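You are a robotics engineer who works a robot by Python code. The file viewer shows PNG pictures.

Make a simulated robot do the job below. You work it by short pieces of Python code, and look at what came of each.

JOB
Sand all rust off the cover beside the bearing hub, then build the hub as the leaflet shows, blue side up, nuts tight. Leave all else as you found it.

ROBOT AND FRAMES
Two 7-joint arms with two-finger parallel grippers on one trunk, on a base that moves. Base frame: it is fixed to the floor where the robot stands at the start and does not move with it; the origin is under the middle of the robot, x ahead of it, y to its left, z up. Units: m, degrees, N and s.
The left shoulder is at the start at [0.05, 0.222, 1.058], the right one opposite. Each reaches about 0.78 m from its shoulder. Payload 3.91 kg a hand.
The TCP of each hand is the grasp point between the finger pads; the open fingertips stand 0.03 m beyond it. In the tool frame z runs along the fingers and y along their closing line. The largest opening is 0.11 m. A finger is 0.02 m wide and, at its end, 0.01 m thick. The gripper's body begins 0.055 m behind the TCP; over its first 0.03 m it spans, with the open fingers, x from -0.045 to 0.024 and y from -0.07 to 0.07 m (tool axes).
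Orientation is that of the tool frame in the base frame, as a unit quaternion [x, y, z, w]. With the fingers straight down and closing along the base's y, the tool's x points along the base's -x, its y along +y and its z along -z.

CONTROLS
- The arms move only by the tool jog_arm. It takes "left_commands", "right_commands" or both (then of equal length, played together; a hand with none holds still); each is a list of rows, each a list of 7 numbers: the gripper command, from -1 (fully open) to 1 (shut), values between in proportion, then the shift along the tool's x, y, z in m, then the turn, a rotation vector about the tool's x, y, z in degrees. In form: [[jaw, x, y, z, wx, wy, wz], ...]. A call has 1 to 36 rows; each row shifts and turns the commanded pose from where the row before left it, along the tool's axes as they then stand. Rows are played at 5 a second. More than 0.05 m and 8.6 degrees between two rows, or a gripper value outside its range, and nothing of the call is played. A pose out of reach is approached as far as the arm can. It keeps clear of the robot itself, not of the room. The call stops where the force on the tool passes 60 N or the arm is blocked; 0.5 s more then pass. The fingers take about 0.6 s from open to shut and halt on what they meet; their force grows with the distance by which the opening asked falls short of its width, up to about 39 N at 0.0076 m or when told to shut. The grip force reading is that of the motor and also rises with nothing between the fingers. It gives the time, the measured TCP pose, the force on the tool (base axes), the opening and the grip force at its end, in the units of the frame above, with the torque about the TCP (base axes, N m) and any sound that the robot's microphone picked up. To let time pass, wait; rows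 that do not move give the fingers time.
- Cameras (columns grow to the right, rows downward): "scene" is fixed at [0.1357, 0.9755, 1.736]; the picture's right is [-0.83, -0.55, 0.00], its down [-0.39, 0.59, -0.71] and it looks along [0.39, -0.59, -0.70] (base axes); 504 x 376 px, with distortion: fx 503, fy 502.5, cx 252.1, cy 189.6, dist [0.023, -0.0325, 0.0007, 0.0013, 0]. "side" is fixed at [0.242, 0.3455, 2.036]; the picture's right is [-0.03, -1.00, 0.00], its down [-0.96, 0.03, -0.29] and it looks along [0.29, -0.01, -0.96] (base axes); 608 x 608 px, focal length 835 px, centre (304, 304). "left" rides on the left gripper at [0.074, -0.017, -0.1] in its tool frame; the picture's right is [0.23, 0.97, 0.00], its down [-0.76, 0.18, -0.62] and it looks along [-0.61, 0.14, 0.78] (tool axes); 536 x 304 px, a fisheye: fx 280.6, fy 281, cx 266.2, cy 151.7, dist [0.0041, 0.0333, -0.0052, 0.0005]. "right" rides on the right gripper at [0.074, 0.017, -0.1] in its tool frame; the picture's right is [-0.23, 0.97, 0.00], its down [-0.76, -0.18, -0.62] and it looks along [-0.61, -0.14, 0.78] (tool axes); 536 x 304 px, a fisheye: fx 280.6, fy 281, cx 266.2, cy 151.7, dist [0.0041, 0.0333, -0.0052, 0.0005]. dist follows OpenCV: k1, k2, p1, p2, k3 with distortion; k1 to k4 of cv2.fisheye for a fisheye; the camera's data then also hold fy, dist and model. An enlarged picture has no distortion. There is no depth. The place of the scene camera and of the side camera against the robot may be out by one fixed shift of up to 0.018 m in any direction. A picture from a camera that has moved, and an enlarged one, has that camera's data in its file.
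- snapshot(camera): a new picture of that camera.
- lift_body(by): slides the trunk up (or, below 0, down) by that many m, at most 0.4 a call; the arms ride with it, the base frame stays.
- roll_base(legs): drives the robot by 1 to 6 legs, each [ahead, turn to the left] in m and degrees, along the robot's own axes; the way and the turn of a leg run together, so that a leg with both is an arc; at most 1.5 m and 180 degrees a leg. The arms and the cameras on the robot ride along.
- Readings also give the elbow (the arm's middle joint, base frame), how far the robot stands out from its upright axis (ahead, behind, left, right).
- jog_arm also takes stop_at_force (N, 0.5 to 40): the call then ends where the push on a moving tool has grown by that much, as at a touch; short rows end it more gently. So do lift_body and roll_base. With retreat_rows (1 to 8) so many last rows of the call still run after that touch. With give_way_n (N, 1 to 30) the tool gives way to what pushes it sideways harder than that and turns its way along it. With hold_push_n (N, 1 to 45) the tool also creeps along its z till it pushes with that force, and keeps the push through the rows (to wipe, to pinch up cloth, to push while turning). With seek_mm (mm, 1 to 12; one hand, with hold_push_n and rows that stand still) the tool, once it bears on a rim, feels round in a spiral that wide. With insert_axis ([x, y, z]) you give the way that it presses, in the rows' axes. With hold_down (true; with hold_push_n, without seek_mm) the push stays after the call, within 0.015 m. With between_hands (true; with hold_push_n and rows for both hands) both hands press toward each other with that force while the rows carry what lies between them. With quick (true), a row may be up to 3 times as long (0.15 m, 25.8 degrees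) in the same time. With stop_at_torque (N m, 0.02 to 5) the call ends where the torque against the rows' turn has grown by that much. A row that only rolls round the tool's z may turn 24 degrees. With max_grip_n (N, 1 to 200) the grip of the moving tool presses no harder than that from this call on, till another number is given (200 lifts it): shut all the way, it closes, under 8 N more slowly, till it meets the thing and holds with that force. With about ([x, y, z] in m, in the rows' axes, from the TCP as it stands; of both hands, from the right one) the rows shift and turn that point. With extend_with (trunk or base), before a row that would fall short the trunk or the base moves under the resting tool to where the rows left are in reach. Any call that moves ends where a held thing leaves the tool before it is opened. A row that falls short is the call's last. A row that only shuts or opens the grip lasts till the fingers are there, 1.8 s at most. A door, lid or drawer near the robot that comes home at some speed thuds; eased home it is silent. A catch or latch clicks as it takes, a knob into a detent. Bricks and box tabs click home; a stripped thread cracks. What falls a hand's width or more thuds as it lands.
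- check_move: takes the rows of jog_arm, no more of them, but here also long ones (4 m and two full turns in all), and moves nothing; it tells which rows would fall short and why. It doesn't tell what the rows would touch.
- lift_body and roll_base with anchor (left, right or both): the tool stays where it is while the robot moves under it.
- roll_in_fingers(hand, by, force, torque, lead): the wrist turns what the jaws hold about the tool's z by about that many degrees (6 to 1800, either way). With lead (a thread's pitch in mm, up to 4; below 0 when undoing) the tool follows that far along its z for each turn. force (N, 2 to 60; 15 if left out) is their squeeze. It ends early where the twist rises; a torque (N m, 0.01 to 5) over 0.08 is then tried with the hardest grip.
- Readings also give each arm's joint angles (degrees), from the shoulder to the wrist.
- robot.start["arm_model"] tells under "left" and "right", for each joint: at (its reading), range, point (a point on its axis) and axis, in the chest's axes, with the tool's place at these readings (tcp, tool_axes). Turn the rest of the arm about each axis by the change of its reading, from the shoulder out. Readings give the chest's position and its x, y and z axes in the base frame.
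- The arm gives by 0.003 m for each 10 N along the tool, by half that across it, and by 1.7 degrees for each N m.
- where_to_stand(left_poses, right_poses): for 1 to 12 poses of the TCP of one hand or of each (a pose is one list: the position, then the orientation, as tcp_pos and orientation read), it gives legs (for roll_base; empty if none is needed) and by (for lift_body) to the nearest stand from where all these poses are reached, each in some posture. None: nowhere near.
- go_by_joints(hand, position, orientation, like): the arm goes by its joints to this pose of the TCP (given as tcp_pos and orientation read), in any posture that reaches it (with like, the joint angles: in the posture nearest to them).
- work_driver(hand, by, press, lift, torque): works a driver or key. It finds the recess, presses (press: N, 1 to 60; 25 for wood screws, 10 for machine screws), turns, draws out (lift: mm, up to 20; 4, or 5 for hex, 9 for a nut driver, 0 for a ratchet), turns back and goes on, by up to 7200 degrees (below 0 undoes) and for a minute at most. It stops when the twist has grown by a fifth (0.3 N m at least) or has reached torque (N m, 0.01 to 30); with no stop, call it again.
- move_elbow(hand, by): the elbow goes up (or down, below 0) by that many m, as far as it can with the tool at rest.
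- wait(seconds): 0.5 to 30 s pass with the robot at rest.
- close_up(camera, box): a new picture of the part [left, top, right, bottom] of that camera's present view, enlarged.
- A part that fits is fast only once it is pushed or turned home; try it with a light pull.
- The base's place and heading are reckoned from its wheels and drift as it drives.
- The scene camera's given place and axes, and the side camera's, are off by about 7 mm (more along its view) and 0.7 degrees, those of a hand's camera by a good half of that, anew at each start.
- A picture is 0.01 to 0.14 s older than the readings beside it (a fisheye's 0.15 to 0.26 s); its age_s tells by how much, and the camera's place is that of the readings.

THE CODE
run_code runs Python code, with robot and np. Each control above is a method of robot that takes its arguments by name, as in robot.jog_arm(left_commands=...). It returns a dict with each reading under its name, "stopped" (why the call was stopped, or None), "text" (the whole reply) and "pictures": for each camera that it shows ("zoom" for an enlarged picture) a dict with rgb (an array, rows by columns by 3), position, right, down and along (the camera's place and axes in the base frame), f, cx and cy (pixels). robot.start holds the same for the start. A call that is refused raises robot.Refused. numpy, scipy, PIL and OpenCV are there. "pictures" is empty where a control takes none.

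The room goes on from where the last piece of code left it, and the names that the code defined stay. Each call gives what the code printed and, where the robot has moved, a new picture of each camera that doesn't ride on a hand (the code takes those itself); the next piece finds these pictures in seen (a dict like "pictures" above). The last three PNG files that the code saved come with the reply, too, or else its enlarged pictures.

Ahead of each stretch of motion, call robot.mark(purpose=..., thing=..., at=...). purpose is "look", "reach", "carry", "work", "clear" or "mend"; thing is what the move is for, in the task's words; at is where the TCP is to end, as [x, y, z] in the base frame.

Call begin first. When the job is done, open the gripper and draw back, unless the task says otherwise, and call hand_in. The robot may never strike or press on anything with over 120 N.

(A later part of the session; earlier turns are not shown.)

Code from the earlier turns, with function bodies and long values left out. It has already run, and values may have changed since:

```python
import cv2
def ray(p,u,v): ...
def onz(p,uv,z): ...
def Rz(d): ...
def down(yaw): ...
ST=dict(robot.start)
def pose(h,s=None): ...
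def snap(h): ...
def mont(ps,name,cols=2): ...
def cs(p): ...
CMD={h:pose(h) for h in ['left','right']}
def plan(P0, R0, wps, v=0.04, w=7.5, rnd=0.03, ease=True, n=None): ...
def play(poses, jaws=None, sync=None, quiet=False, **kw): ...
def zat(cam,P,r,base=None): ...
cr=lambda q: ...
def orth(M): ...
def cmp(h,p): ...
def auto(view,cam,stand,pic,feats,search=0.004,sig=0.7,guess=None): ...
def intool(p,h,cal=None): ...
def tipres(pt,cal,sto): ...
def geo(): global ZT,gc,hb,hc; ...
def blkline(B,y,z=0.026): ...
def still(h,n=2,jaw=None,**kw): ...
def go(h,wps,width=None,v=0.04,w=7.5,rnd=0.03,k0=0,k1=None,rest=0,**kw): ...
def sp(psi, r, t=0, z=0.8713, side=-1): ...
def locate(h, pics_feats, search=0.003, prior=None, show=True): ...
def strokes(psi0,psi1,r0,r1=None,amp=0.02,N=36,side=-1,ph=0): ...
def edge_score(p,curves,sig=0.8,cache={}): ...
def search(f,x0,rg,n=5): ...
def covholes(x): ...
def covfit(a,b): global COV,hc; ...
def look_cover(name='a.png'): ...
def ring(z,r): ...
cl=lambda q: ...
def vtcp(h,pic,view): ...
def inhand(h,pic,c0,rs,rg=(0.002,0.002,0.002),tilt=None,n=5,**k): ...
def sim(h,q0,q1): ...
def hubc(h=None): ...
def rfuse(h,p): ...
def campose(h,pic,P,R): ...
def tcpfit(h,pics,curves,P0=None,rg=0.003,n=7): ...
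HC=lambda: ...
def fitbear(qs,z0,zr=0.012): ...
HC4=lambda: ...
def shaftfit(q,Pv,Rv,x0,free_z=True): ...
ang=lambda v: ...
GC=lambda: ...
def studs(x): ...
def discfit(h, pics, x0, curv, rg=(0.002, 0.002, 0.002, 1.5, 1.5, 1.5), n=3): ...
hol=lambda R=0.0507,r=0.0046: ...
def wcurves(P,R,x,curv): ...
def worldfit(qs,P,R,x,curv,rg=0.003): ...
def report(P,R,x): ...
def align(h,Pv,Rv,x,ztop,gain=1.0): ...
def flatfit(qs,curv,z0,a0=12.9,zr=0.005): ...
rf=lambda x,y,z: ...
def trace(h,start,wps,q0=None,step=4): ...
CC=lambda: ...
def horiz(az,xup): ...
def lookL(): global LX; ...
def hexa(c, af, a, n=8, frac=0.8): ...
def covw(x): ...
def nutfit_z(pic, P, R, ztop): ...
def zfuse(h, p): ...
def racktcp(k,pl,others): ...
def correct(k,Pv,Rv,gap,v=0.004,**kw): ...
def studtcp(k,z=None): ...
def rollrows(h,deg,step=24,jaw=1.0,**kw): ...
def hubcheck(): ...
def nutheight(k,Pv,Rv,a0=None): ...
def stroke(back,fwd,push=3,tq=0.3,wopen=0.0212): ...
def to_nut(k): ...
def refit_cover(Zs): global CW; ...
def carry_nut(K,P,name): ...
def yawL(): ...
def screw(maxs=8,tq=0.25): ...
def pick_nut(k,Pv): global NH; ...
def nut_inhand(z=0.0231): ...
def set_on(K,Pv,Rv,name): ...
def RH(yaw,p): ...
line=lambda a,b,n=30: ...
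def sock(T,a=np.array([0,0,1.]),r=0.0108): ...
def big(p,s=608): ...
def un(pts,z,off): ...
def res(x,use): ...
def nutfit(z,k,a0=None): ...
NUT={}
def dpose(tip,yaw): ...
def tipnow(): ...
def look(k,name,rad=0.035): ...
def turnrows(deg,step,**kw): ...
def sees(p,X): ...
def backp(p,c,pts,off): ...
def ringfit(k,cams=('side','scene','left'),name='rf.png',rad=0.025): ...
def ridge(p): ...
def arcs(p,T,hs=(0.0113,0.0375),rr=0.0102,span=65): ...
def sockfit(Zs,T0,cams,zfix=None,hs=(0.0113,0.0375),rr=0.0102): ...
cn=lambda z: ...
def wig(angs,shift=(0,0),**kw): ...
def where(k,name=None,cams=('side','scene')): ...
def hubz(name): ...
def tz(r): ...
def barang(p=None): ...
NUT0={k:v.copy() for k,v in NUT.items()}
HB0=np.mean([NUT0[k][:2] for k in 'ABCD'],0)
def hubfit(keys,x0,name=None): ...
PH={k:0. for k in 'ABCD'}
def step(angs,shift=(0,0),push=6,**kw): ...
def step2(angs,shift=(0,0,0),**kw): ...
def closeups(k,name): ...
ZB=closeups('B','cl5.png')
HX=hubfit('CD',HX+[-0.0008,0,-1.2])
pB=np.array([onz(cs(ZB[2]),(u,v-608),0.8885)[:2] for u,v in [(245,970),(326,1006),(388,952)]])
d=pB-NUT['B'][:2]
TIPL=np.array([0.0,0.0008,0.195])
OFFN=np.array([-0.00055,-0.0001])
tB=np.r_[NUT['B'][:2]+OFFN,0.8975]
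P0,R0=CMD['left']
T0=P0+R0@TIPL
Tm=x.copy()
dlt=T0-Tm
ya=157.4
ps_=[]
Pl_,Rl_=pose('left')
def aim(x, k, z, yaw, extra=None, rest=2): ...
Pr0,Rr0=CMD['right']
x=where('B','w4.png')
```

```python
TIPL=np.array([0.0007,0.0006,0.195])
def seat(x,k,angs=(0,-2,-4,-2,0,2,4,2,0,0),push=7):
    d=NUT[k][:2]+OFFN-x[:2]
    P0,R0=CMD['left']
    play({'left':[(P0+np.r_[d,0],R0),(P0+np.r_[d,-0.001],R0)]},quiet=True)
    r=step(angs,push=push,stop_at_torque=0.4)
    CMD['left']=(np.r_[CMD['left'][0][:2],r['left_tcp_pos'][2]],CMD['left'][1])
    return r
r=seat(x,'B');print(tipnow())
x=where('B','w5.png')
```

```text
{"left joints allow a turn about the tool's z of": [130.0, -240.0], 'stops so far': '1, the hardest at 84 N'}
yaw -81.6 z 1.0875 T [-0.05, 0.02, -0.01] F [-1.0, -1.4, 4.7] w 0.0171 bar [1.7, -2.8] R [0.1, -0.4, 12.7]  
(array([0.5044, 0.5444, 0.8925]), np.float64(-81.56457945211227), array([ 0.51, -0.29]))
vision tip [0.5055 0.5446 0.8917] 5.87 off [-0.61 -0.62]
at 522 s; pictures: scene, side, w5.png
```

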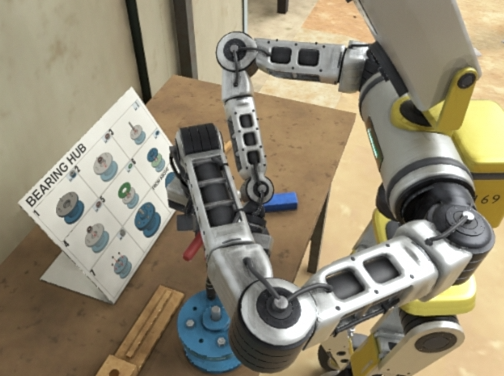

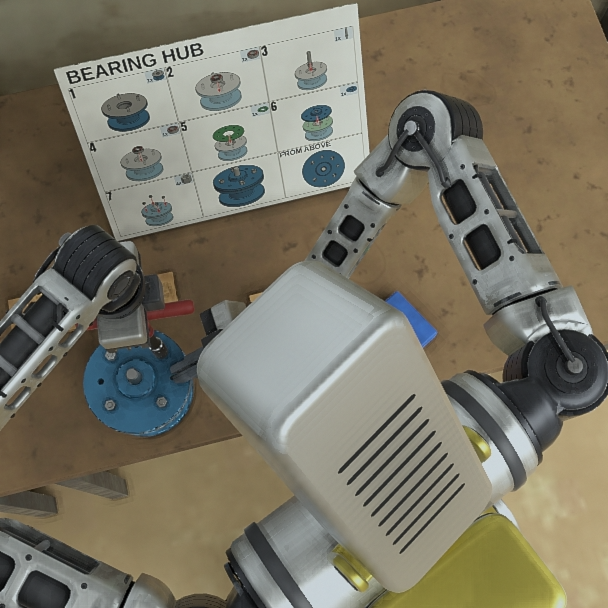

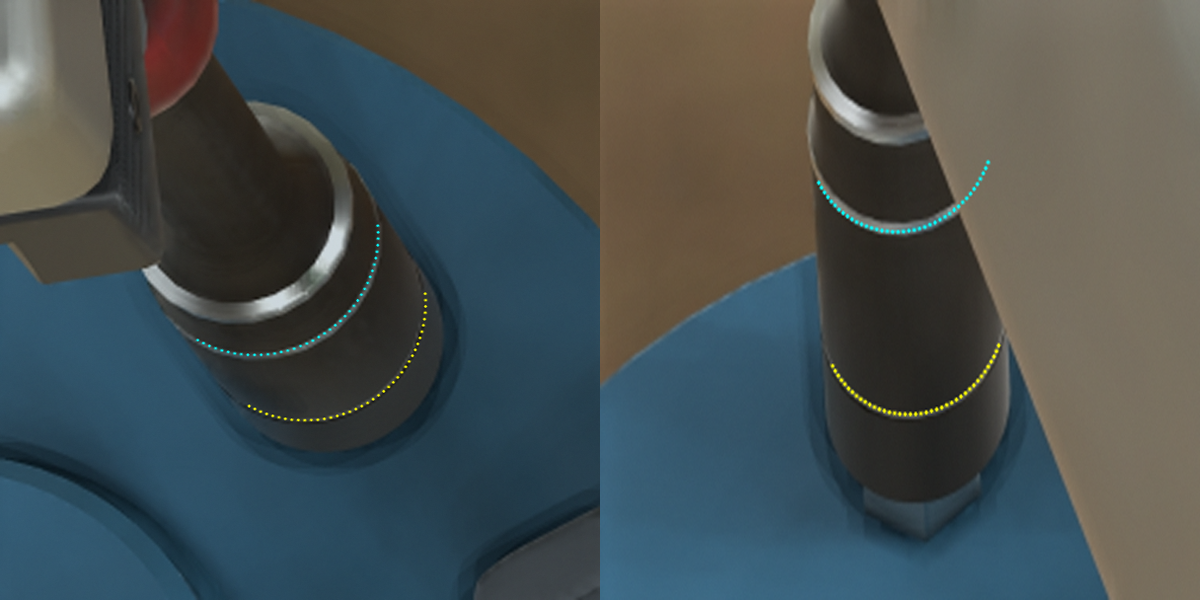

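```python
r=step((-2,-4,-6,-4,-2,0,2,4,2,0),shift=(0,0.0008),push=8,stop_at_torque=0.4)
CMD['left']=(np.r_[CMD['left'][0][:2],r['left_tcp_pos'][2]],CMD['left'][1]);print(tipnow())
x=where('B','w6.png')
```

```text
yaw -81.5 z 1.0776 T [-0.11, -0.03, -0.04] F [-0.4, -0.3, 5.8] w 0.0171 bar [1.6, -4.0] R [0.5, -0.2, 12.6]  
(array([0.5068, 0.5438, 0.8826]), np.float64(-81.49115805686367), array([ 0.68, -0.44]))
vision tip [0.5058 0.5448 0.882 ] 5.66 off [-0.3  -0.46]
at 524 s; pictures: scene, side, w6.png
```

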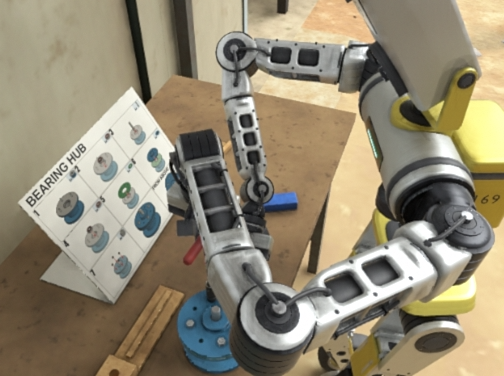

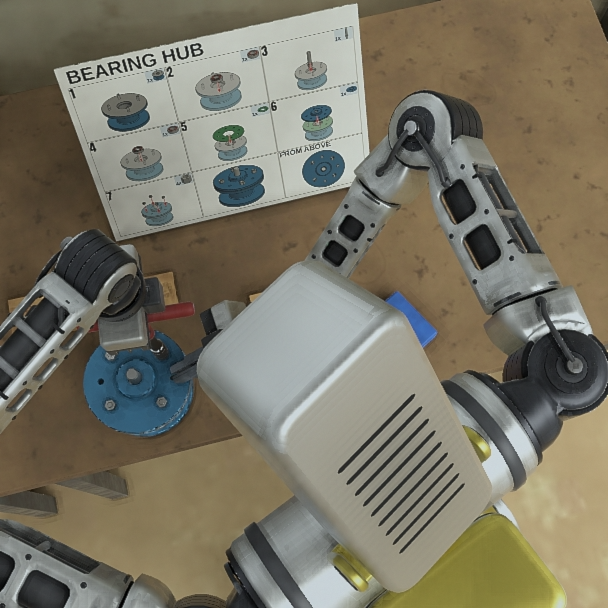

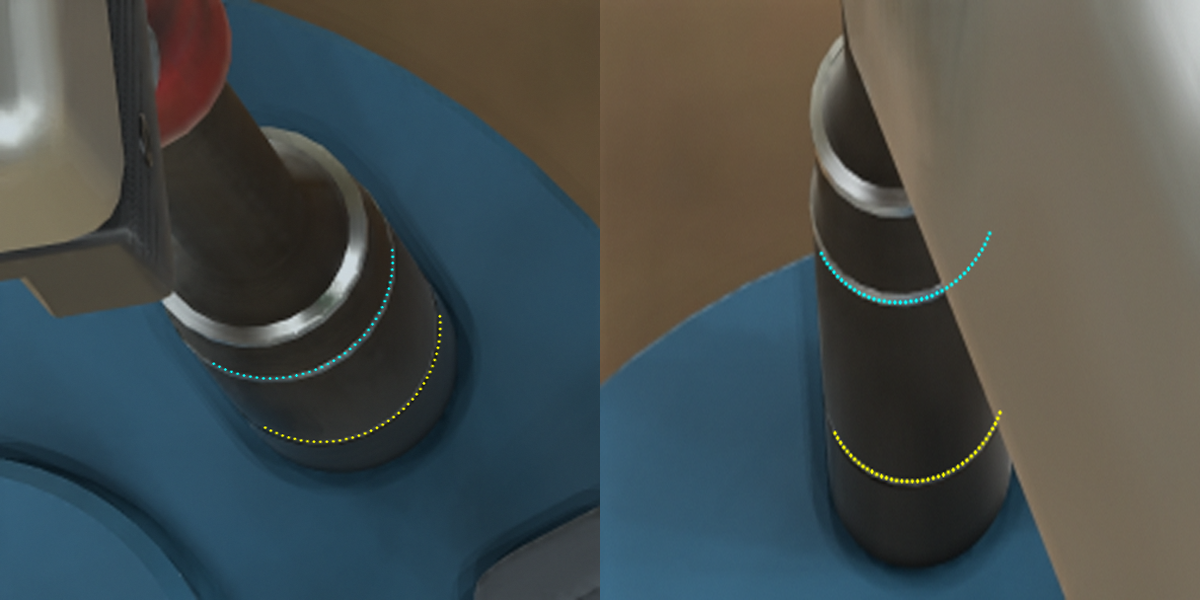

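```python
robot.mark(purpose='work',thing='nut (tighten with the nut driver)',at=[float(v) for v in pose('left')[0]])
r=step2((0,0),(0,0,0.0035))
for i in range(10):
    r=step2((2,4))
    if r['stopped'] or tz(r)>0.9: break
```

```text
yaw -81.4 z 1.0773 T [-0.22, -0.11, -0.02] F [0.4, -0.9, -0.8] w 0.0171 bar [1.4, -2.7] R [-1.4, -0.8, 13.2]  
yaw -85.2 z 1.0774 T [-0.31, -0.08, 0.19] F [0.6, -0.3, -4.7] w 0.0171 bar [1.7, -4.0] R [0.4, -0.2, 14.2]  
yaw -88.2 z 1.0774 T [-0.24, -0.03, 0.4] F [1.6, 1.0, -1.4] w 0.0172 bar [1.6, -4.2] R [-0.1, 0.2, 12.2]  
yaw -92.6 z 1.0776 T [-0.15, -0.05, 0.36] F [1.3, 0.3, -2.3] w 0.0172 bar [1.5, -4.3] R [-0.3, -0.5, 13.0]  
yaw -96.9 z 1.0776 T [0.0, -0.09, 0.3] F [2.6, -0.1, -0.6] w 0.0172 bar [1.1, -3.5] R [-0.1, 0.2, 14.2]  
yaw -100.2 z 1.0776 T [-0.18, -0.05, 0.46] F [2.2, 0.6, -0.7] w 0.0172 bar [1.3, -3.5] R [0.5, 0.7, 13.4]  
yaw -104.9 z 1.0776 T [-0.08, 0.02, 0.31] F [2.5, 0.9, -0.9] w 0.0172 bar [1.2, -3.7] R [-0.4, 0.4, 13.5]  
yaw -108.2 z 1.0776 T [-0.19, -0.13, 0.48] F [1.9, 0.7, -4.0] w 0.0172 bar [1.3, -4.3] R [-0.7, 0.4, 13.8]  
yaw -112.4 z 1.0776 T [-0.12, -0.09, 0.39] F [1.7, 0.7, -1.6] w 0.0172 bar [1.2, -3.8] R [0.3, 0.2, 12.9]  
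yaw -116.4 z 1.0776 T [-0.05, -0.02, 0.44] F [0.2, 1.1, -2.3] w 0.0172 bar [0.9, -4.0] R [0.0, 0.6, 13.3]  
yaw -120.0 z 1.0776 T [-0.11, -0.01, 0.7] F [2.8, -1.1, -0.6] w 0.0177 bar [-1.0, -4.0] R [0.3, 1.0, 14.1]
at 532 s; pictures: scene, side
```

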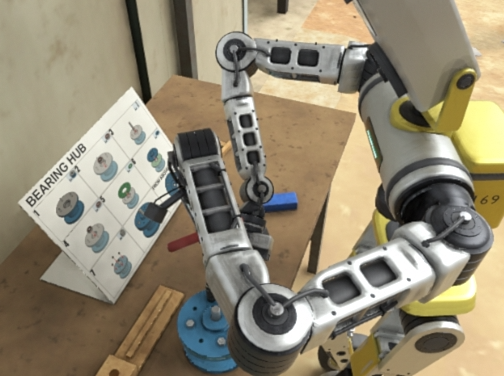

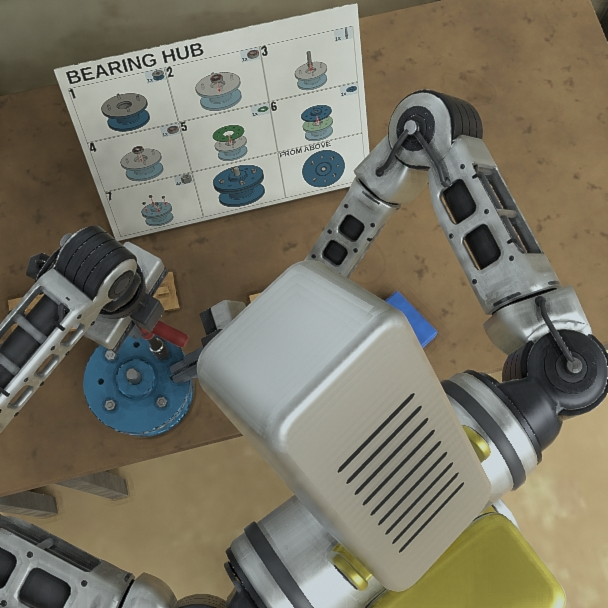

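```python
r=step2((-2.5,-5,-5),(0.0008,0,0.0025))
pr=snap('right');za=zat('right',np.r_[NUT['B'][:2],0.884],0.025,pr)
for i in range(4):
    r=step2((2,4))
    if r['stopped'] or tz(r)>0.9: break
pr=snap('right');zb=zat('right',np.r_[NUT['B'][:2],0.884],0.025,pr)
mont([np.asarray(z['rgb'])[::-1,::-1] for z in (za,zb)],'cl7.png',2)
```

```text
yaw -116.8 z 1.0803 T [-0.02, 0.0, -0.02] F [-0.8, 0.1, -2.7] w 0.0175 bar [1.1, -4.9] R [-0.2, -0.2, 13.5]  
yaw -119.2 z 1.0798 T [-0.06, 0.06, 0.55] F [1.5, 0.5, -3.7] w 0.0175 bar [0.8, -2.1] R [-0.2, -0.8, 14.3]  
yaw -123.0 z 1.08 T [-0.06, 0.05, 0.62] F [2.3, 0.8, -4.7] w 0.018 bar [-1.7, -2.0] R [0.1, -0.6, 13.6]  
yaw -127.4 z 1.08 T [-0.04, 0.0, 0.43] F [2.3, -0.2, -5.2] w 0.018 bar [-1.8, -2.0] R [-0.1, 0.0, 13.3]  
yaw -131.5 z 1.0794 T [-0.01, 0.0, 0.52] F [3.5, -0.7, -4.6] w 0.0179 bar [-1.6, -2.4] R [-0.7, -0.5, 14.0]
at 536 s; pictures: scene, side, cl7.png
```

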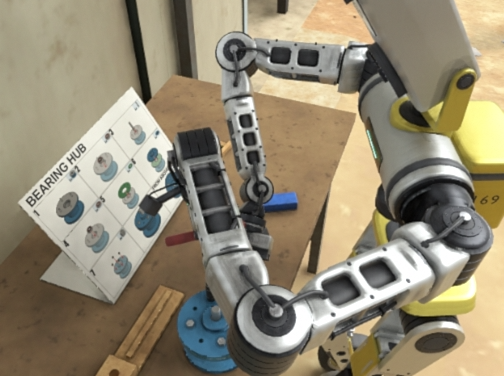

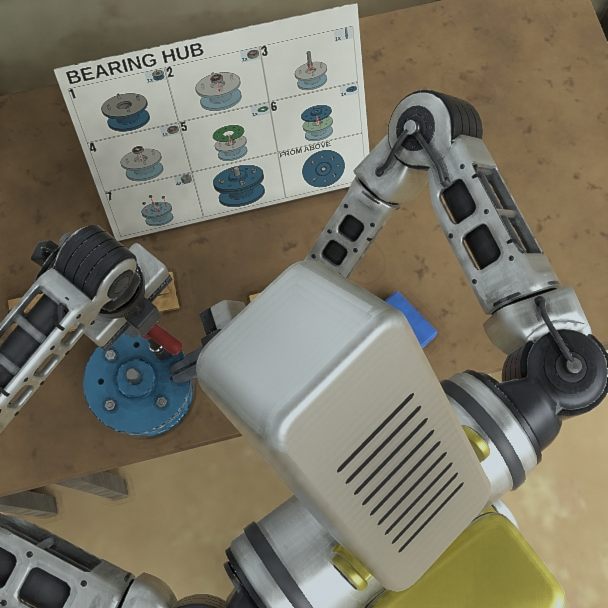

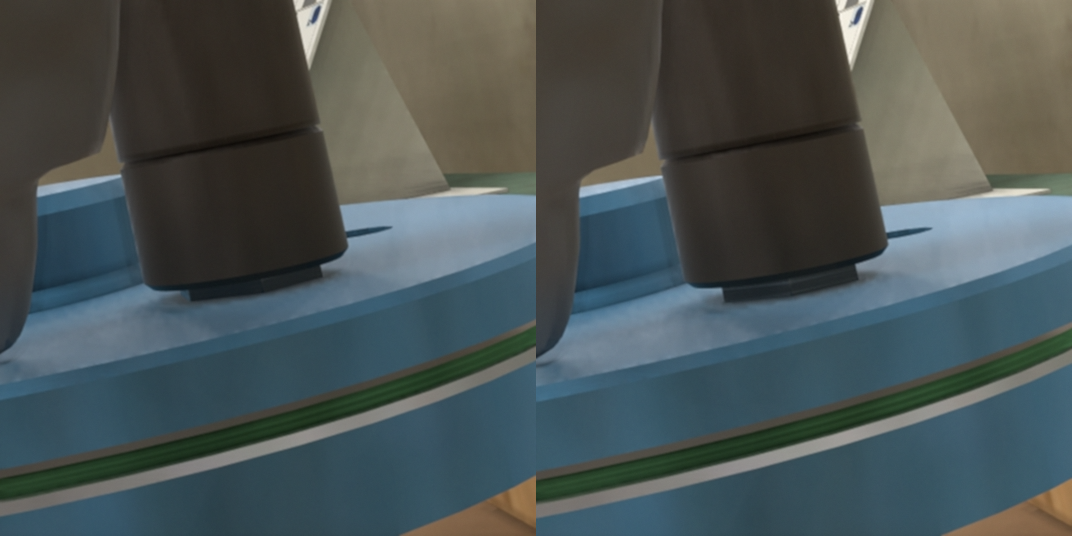

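```python
zs_=[]
for i in range(12):
    F=np.array(ST['left_contact_force'])
    r=step2((2.5,5),(np.clip(F[0]*0.00015,-0.0005,0.0005),np.clip(F[1]*0.00015,-0.0005,0.0005),0))
    if i%3==2 or tz(r)>0.9: zs_.append(np.asarray(zat('right',np.r_[NUT['B'][:2],0.884],0.025)['rgb'])[::-1,::-1][150:380,80:420])
    if r['stopped'] or tz(r)>0.9 or r['left_gripper_width']>0.0195: break
if zs_: mont([cv2.resize(np.ascontiguousarray(z),None,fx=2,fy=2) for z in zs_],'cl8.png',2)
```

```text
yaw -135.7 z 1.0796 T [-0.04, 0.07, 0.85] F [2.9, 0.7, -3.6] w 0.018 bar [-1.1, -3.6] R [-0.6, 0.5, 12.6]  
yaw -140.6 z 1.0796 T [-0.03, -0.02, 1.11] F [1.3, 0.6, -5.3] w 0.0198 bar [-5.5, -2.0] R [0.0, 0.4, 12.6]
at 537 s; pictures: scene, side, cl8.png
```

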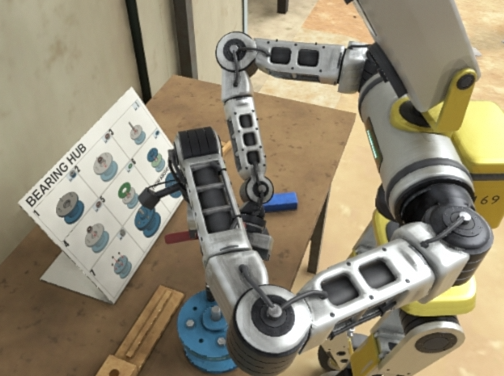

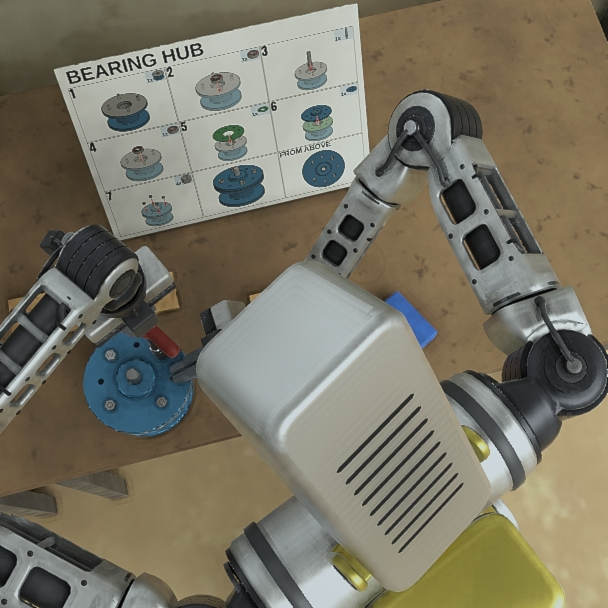

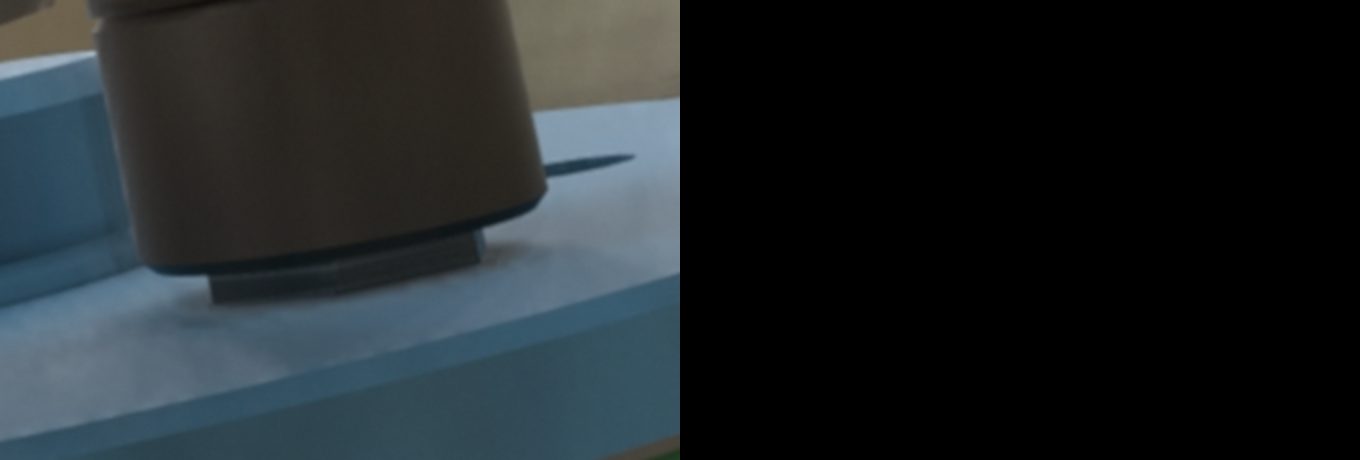

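```python
OFFN=np.array([-0.00045,-0.00025])
def release(back=None):
    # take the twist off, then draw the socket off the nut
    b=back if back is not None else max(0,1.5-barang()[0])+1.7*max(tz(ST),0)+2.5
    n=int(np.ceil(b/4));r=step2(tuple(-b*(i+1)/n for i in range(n))+(-b,))
    y=tipnow()[1]
    r=step2((0,0,0),(0,0,0.013),stop_at_force=15)
    return y,r
robot.mark(purpose='clear',thing='nut (draw the nut driver off)',at=[float(v) for v in pose('left')[0]+[0,0,0.013]])
yB,r=release()
def travel(k,yaw,via,z=0.8965):
    Pm,Rm=pose('left');CMD['left']=(Pm,Rm);T0=Pm+Rm@TIPL;y0=tipnow()[1];y0=y0-360 if y0>100 else y0
    tg=np.r_[NUT[k][:2]+OFFN,z];pts=[np.r_[v,0.906] for v in via]
    L=np.cumsum([np.linalg.norm(b-a) for a,b in zip([T0]+pts,pts+[tg])]);L/=L[-1]
    wps=[dpose(p_,y0+(yaw-y0)*s) for p_,s in zip(pts+[tg],L)]
    robot.mark(purpose='reach',thing='nut (set the nut driver on it)',at=[float(v) for v in wps[-1][0]])
    return go('left',wps,v=0.02,w=8,rnd=0.012,rest=3)
if not r['stopped']:
    hc=HB0+HX[:2];u=(NUT['A'][:2]-hc)/0.051
    r=travel('D',NUT['D'][2]-30,[NUT['B'][:2]*0.8+0.2*(hc+0.05*u),hc+0.036*u,NUT['D'][:2]*0.8+0.2*(hc+0.05*u)]);print(tipnow(),NUT['D'])
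    Zs_=ringfit('D',('side','scene','right'));mont([big(Zs_[c],600) for c in Zs_],'d1.png',3)
```

```text
yaw -131.4 z 1.0798 T [0.13, -0.02, 0.0] F [-0.2, 0.6, -1.2] w 0.0173 bar [1.1, -3.6] R [0.1, -0.1, 13.5]  
yaw -131.3 z 1.0913 T [0.03, -0.01, -0.01] F [0.3, -0.1, -1.9] w 0.0173 bar [1.2, -4.7] R [-1.0, 0.9, 13.8]  
left at [0.4309 0.6118 1.0931] err mm [ 0.3 -0.4  1.6] deg [ 0.47 -0.08  0.17] F [0.3, 0.1, -2.6] T [-0.01, 0.0, 0.0] w 0.0172 39.2 q [99.3, 51.2, -84.5, 117.2, 100.7, -98.9, -16.6]
{'left_mean force': [0.08, 0.15, -2.31], 'right_mean force': [0.0, -0.21, 13.06], "left joints allow a turn about the tool's z of": [150.0, -190.0], 'stops so far': '1, the hardest at 84 N'}
(array([0.4312, 0.6143, 0.8981]), np.float64(-48.05206681185103), array([0.08, 0.47])) [  0.431    0.6134 -18.228    0.0075]
at 543 s; pictures: scene, side, d1.png
```

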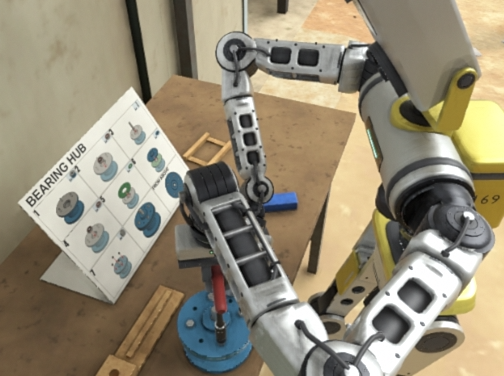

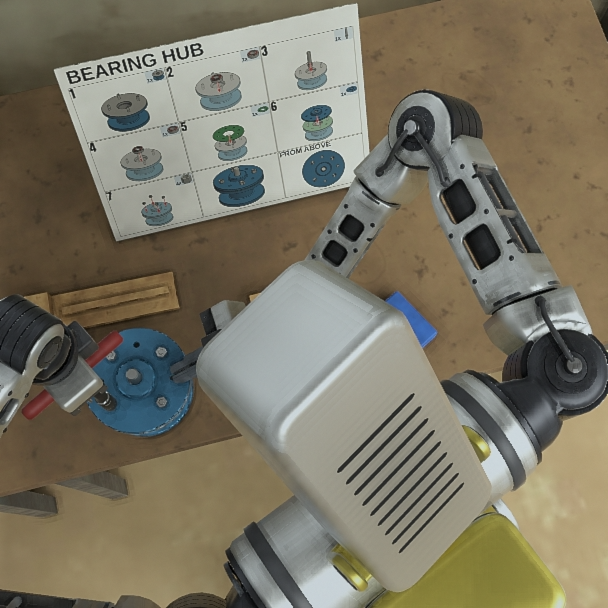

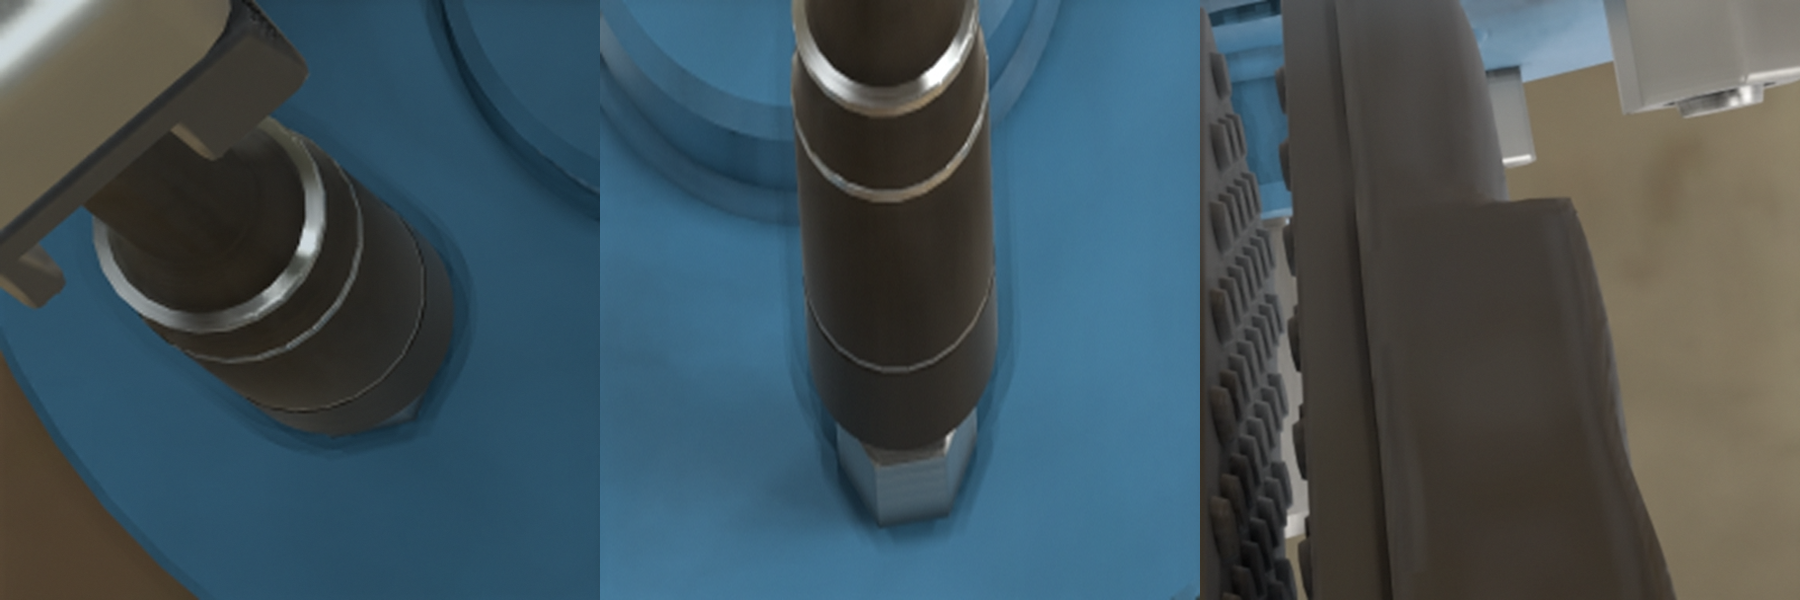

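```python
PH['B']+=(yB+30-9+2)%60-60; print('B phase guess',(NUT0['B'][2]+PH['B']+HX[2])%60)
HX=hubfit('BC',HX,'h7.png')
x=where('D')
pr=snap('right');z1=zat('right',np.r_[NUT['B'][:2],0.885],0.014,pr);z2=zat('right',np.r_[NUT['C'][:2],0.885],0.014,pr)
mont([big(np.asarray(z['rgb'])[::-1,::-1],800) for z in (z1,z2)],'cl9.png',2)
```

```text
B phase guess 20.565664717697928
hub shift mm [-4.   5.2] turn -10.01 score 5.33
vision tip [0.4315 0.6119 0.8977] 6.78 off [ 0.51 -1.52]
at 543 s; pictures: h7.png, cl9.png
```

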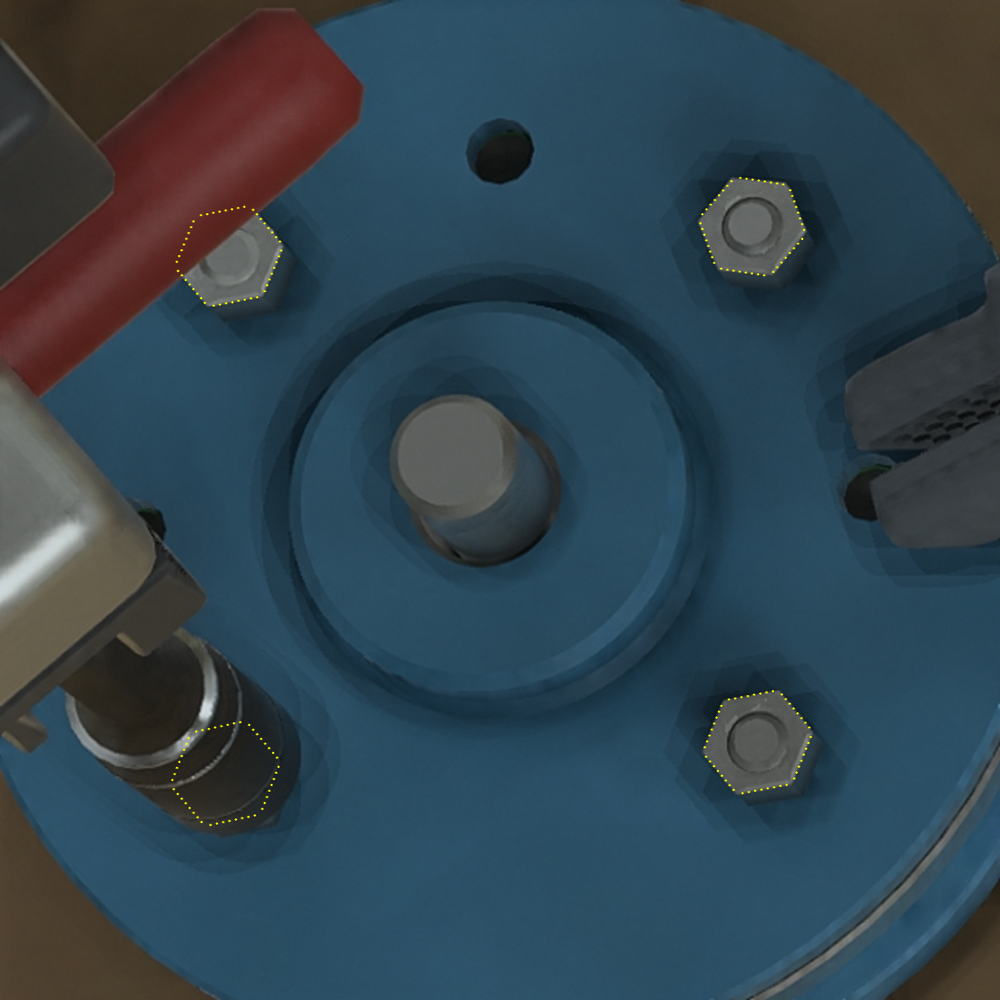

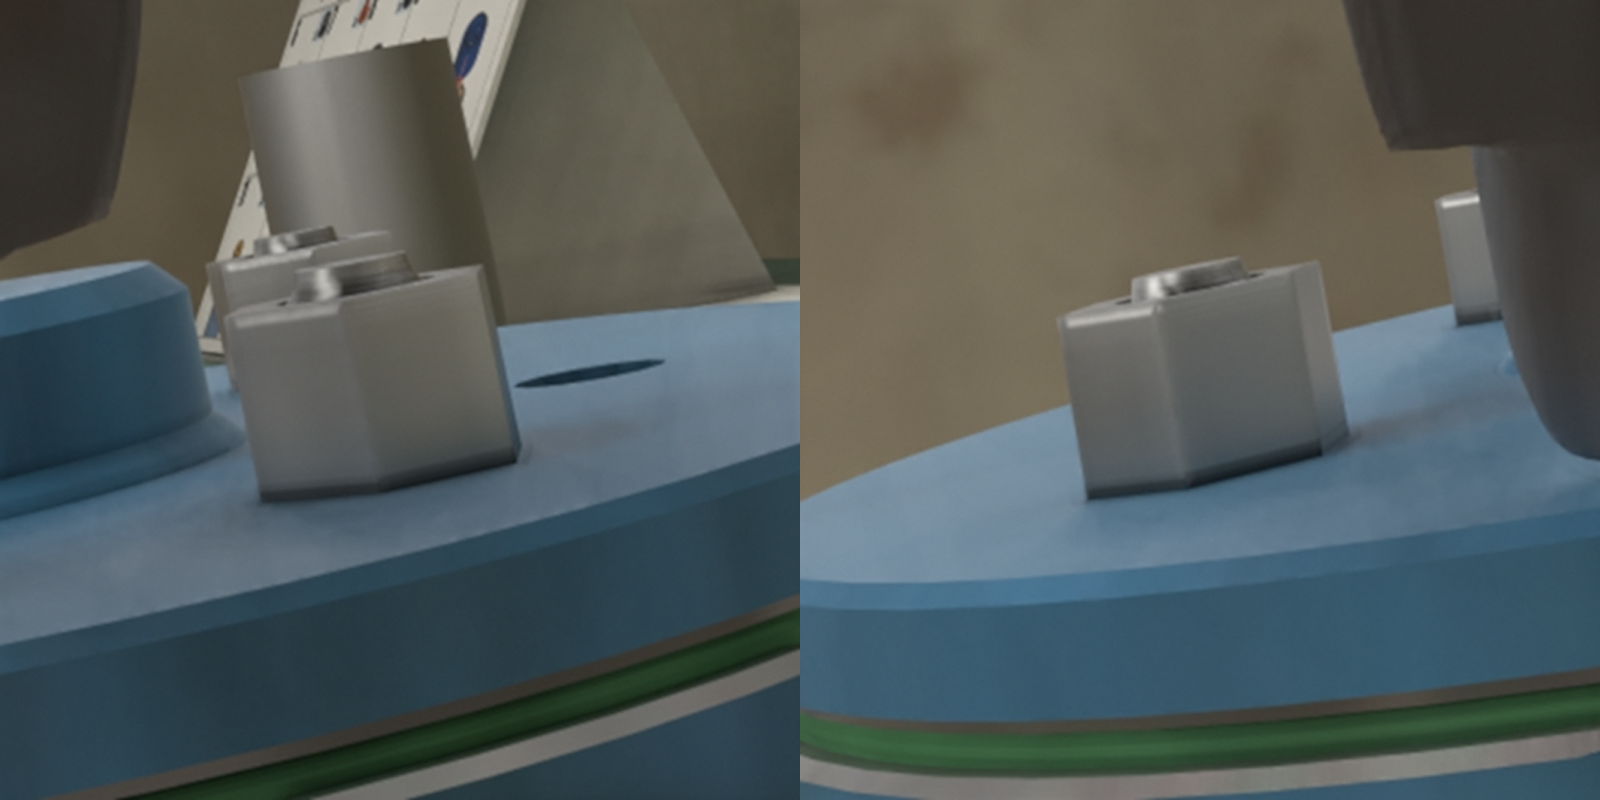

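```python
def seat(x,k,push=8):
    d=NUT[k][:2]+OFFN-x[:2];dz=0.8935-x[2]
    P0,R0=CMD['left']
    import io,contextlib
    with contextlib.redirect_stdout(io.StringIO()): play({'left':[(P0+np.r_[d,dz*0.5],R0),(P0+np.r_[d,dz],R0)]},quiet=True)
    r=step((0,-2,-4,-6,-3,0,3,5,2.5,0,0),push=push,stop_at_torque=0.4)
    CMD['left']=(np.r_[CMD['left'][0][:2],r['left_tcp_pos'][2]],CMD['left'][1])
    return r
robot.mark(purpose='work',thing='nut (seat the nut driver)',at=[0.431,0.612,1.078])
OFFN=np.array([-0.00035,-0.00035])
r=seat(x,'D');print(tipnow())
x=where('D','w7.png')
```

```text
yaw -48.2 z 1.0889 T [0.0, 0.01, 0.0] F [0.6, -0.2, 5.8] w 0.0172 bar [1.7, -4.1] R [0.4, -0.5, 13.1]  
(array([0.4314, 0.616 , 0.8939]), np.float64(-48.15777378816222), array([0.4 , 0.32]))
vision tip [0.4313 0.6138 0.8925] 6.76 off [0.26 0.34]
at 546 s; pictures: scene, side, w7.png
```

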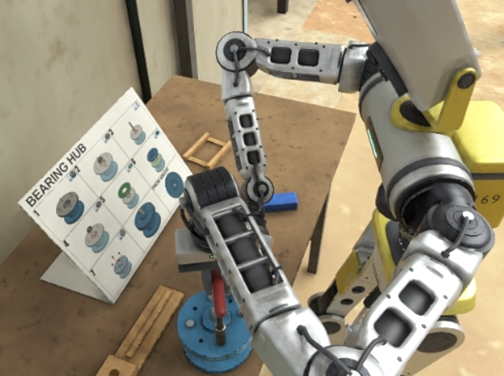

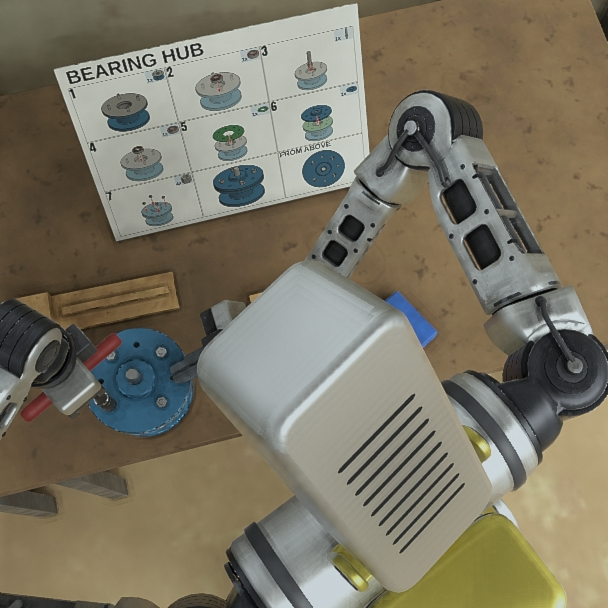

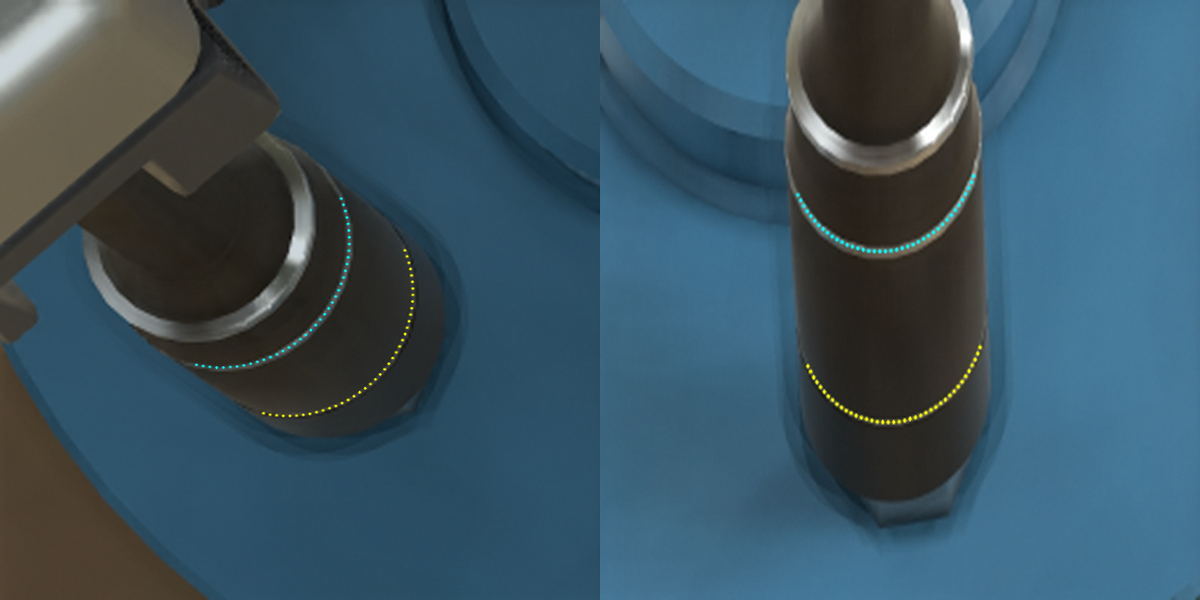

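```python
def rock(shift,push=8):
    P,R=CMD['left'];T=P+R@TIPL;angs=(-2,-4,-6,-3,0,3,5,2.5,0,0)
    ps_=[(T+np.r_[shift,0]*min(1,(i+1)/2)-R@Rz(a)@TIPL,R@Rz(a)) for i,a in enumerate(angs)]
    import io,contextlib
    with contextlib.redirect_stdout(io.StringIO()): r=play({'left':ps_},quiet=True,hold_push_n=push,stop_at_torque=0.4)
    CMD['left']=(np.r_[CMD['left'][0][:2],r['left_tcp_pos'][2]],CMD['left'][1])
    print(tipnow(),r['left_ft_torque'],r['left_contact_force'],r['stopped']);return r
r=rock((-0.0009,-0.0009))
x=where('D','w8.png')
```

```text
(array([0.43  , 0.6161, 0.8928]), np.float64(-48.05093971652532), array([0.48, 0.79])) [-0.01, 0.05, -0.05] [0.5, 0.6, 6.2] None
vision tip [0.431  0.6134 0.8925] 6.71 off [-0.01 -0.04]
at 549 s; pictures: scene, side, w8.png
```

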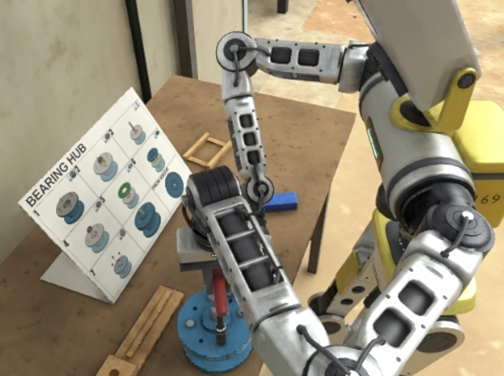

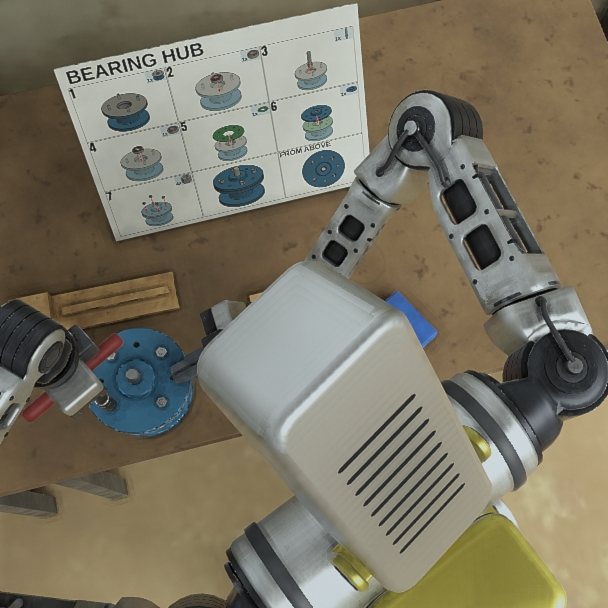

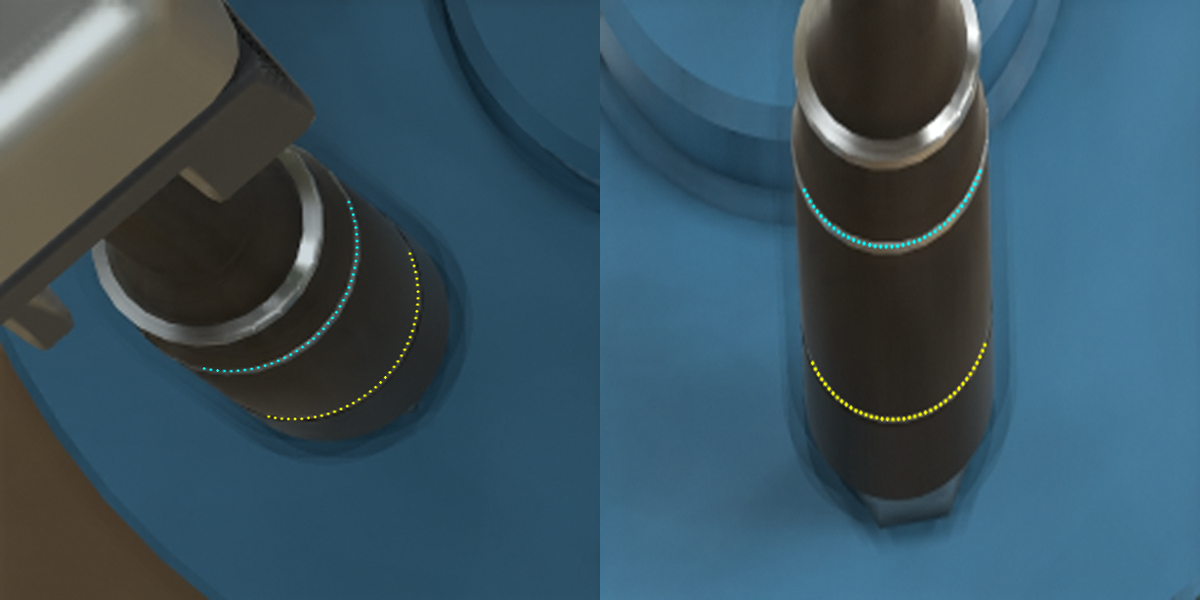

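```python
r=rock((-0.0007,-0.0006),push=5)
x=where('D','w9.png')
```

```text
(array([0.4305, 0.615 , 0.8835]), np.float64(-48.157542526096165), array([0.44, 0.43])) [0.12, -0.06, 0.02] [0.2, 1.4, 3.2] None
vision tip [0.4303 0.6132 0.8826] 6.83 off [-0.75 -0.25]
at 551 s; pictures: scene, side, w9.png
```

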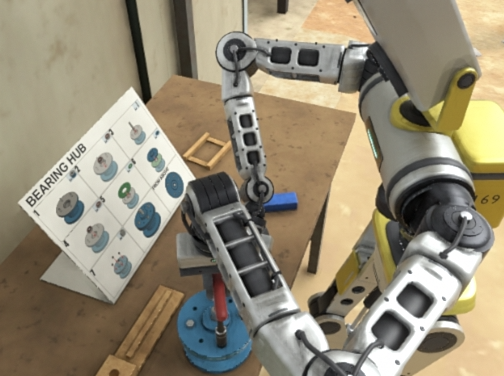

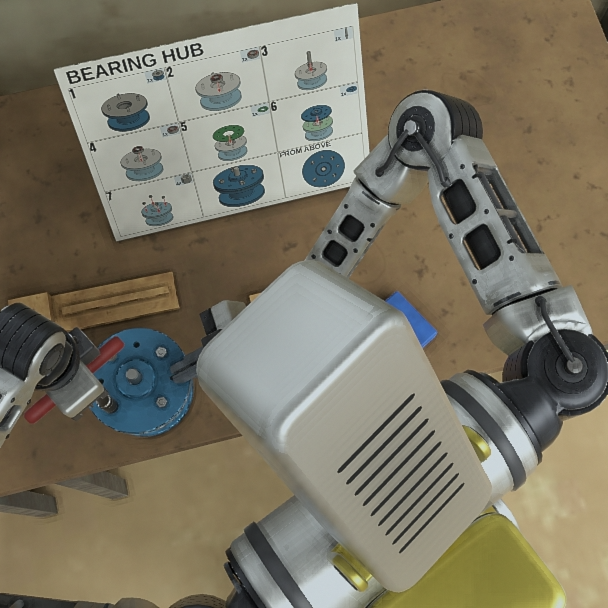

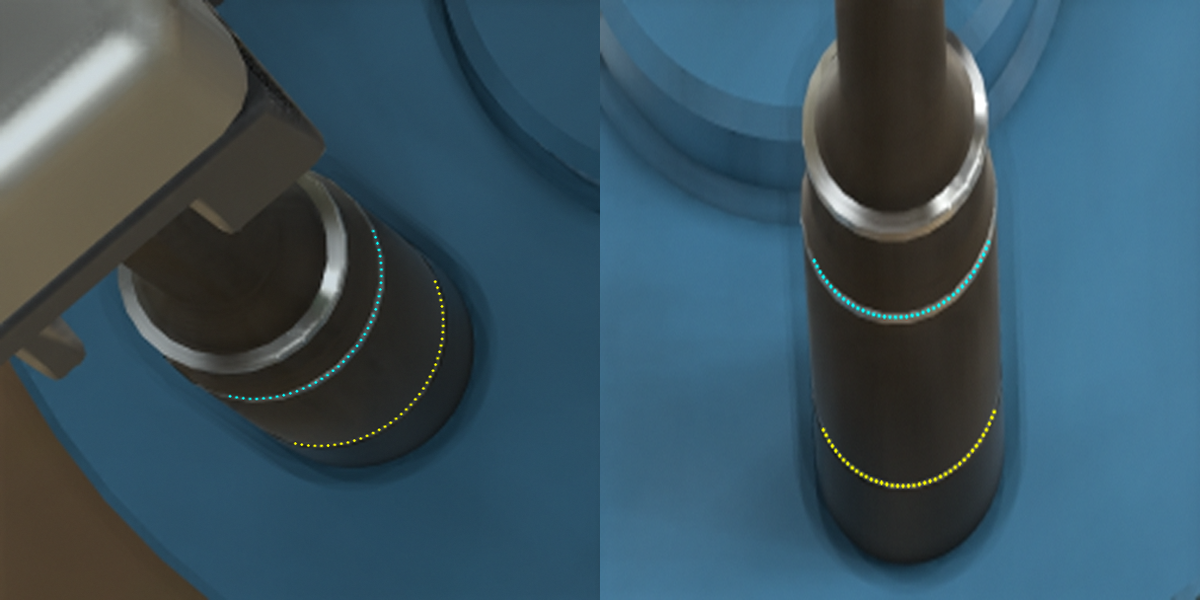

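```python
OFFN=np.array([-0.00055,-0.00025])
robot.mark(purpose='work',thing='nut (tighten with the nut driver)',at=[float(v) for v in pose('left')[0]+[0,0,0.002]])
r=step2((0,0),(0,0.0005,0.004))
def tighten(n,lim=1.05,st=5):
    for i in range(n):
        F=np.array(ST['left_contact_force'])
        r=step2((st/2,st),(np.clip(F[0]*0.00015,-0.0005,0.0005),np.clip(F[1]*0.00015,-0.0005,0.0005),0))
        y=tipnow()[1]
        if r['stopped'] or tz(r)>lim or r['left_gripper_width']>0.0205 or 100<y<160: break
    return r
r=tighten(14)
```

```text
yaw -48.2 z 1.0789 T [0.03, -0.16, 0.01] F [0.5, 0.3, -2.8] w 0.0172 bar [1.5, -1.1] R [-0.1, 0.0, 11.8]  
yaw -52.7 z 1.08 T [0.01, -0.31, 0.02] F [1.4, 0.2, -1.1] w 0.0172 bar [1.5, -4.6] R [-0.6, -0.4, 12.4]  
yaw -57.5 z 1.0791 T [0.05, -0.22, 0.12] F [2.5, 0.6, -1.4] w 0.0172 bar [1.7, -3.7] R [0.3, -0.2, 12.1]  
yaw -62.5 z 1.0787 T [0.03, -0.31, 0.17] F [2.3, 0.1, -3.9] w 0.0172 bar [1.6, -3.6] R [0.6, -0.5, 13.5]  
yaw -67.8 z 1.0803 T [0.04, -0.15, 0.22] F [3.3, -0.5, -4.2] w 0.0172 bar [1.4, -4.3] R [0.5, 0.5, 12.9]  
yaw -72.0 z 1.0803 T [0.09, -0.05, 0.4] F [3.5, 0.1, -3.9] w 0.0172 bar [1.6, -5.2] R [0.0, 0.2, 13.4]  
yaw -77.7 z 1.0792 T [-0.04, -0.05, 0.22] F [1.2, -1.0, -4.4] w 0.0173 bar [1.0, -4.4] R [-0.5, -0.5, 13.4]  
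yaw -82.8 z 1.0796 T [-0.03, -0.02, 0.24] F [1.8, 0.0, -4.0] w 0.0173 bar [1.2, -4.6] R [0.7, -0.2, 13.4]  
yaw -87.6 z 1.0796 T [0.0, -0.02, 0.3] F [0.9, 0.2, -4.4] w 0.0173 bar [1.1, -3.6] R [0.3, 0.6, 14.1]  
yaw -92.8 z 1.0793 T [0.0, -0.04, 0.32] F [0.5, -0.4, -4.9] w 0.0173 bar [0.9, -2.9] R [-0.1, -0.3, 14.0]  
yaw -97.7 z 1.0793 T [0.02, -0.06, 0.37] F [0.9, 1.1, -4.1] w 0.0173 bar [0.9, -1.4] R [-0.3, -0.4, 12.6]  
yaw -102.5 z 1.0793 T [-0.02, -0.09, 0.31] F [0.8, -0.3, -3.9] w 0.0173 bar [0.6, -2.4] R [-1.0, -0.1, 12.9]  
yaw -107.7 z 1.0793 T [-0.02, -0.12, 0.25] F [1.1, -0.2, -3.5] w 0.0173 bar [0.8, -2.7] R [0.0, -0.2, 14.5]  
yaw -112.6 z 1.0792 T [-0.12, -0.07, 0.37] F [-0.4, 0.9, -1.2] w 0.0173 bar [0.8, -3.2] R [0.7, -0.8, 14.3]  
yaw -117.6 z 1.0803 T [-0.07, -0.07, 0.34] F [-0.3, 1.5, -1.1] w 0.0173 bar [0.7, -4.4] R [0.3, -0.1, 14.4]
at 562 s; pictures: scene, side
```

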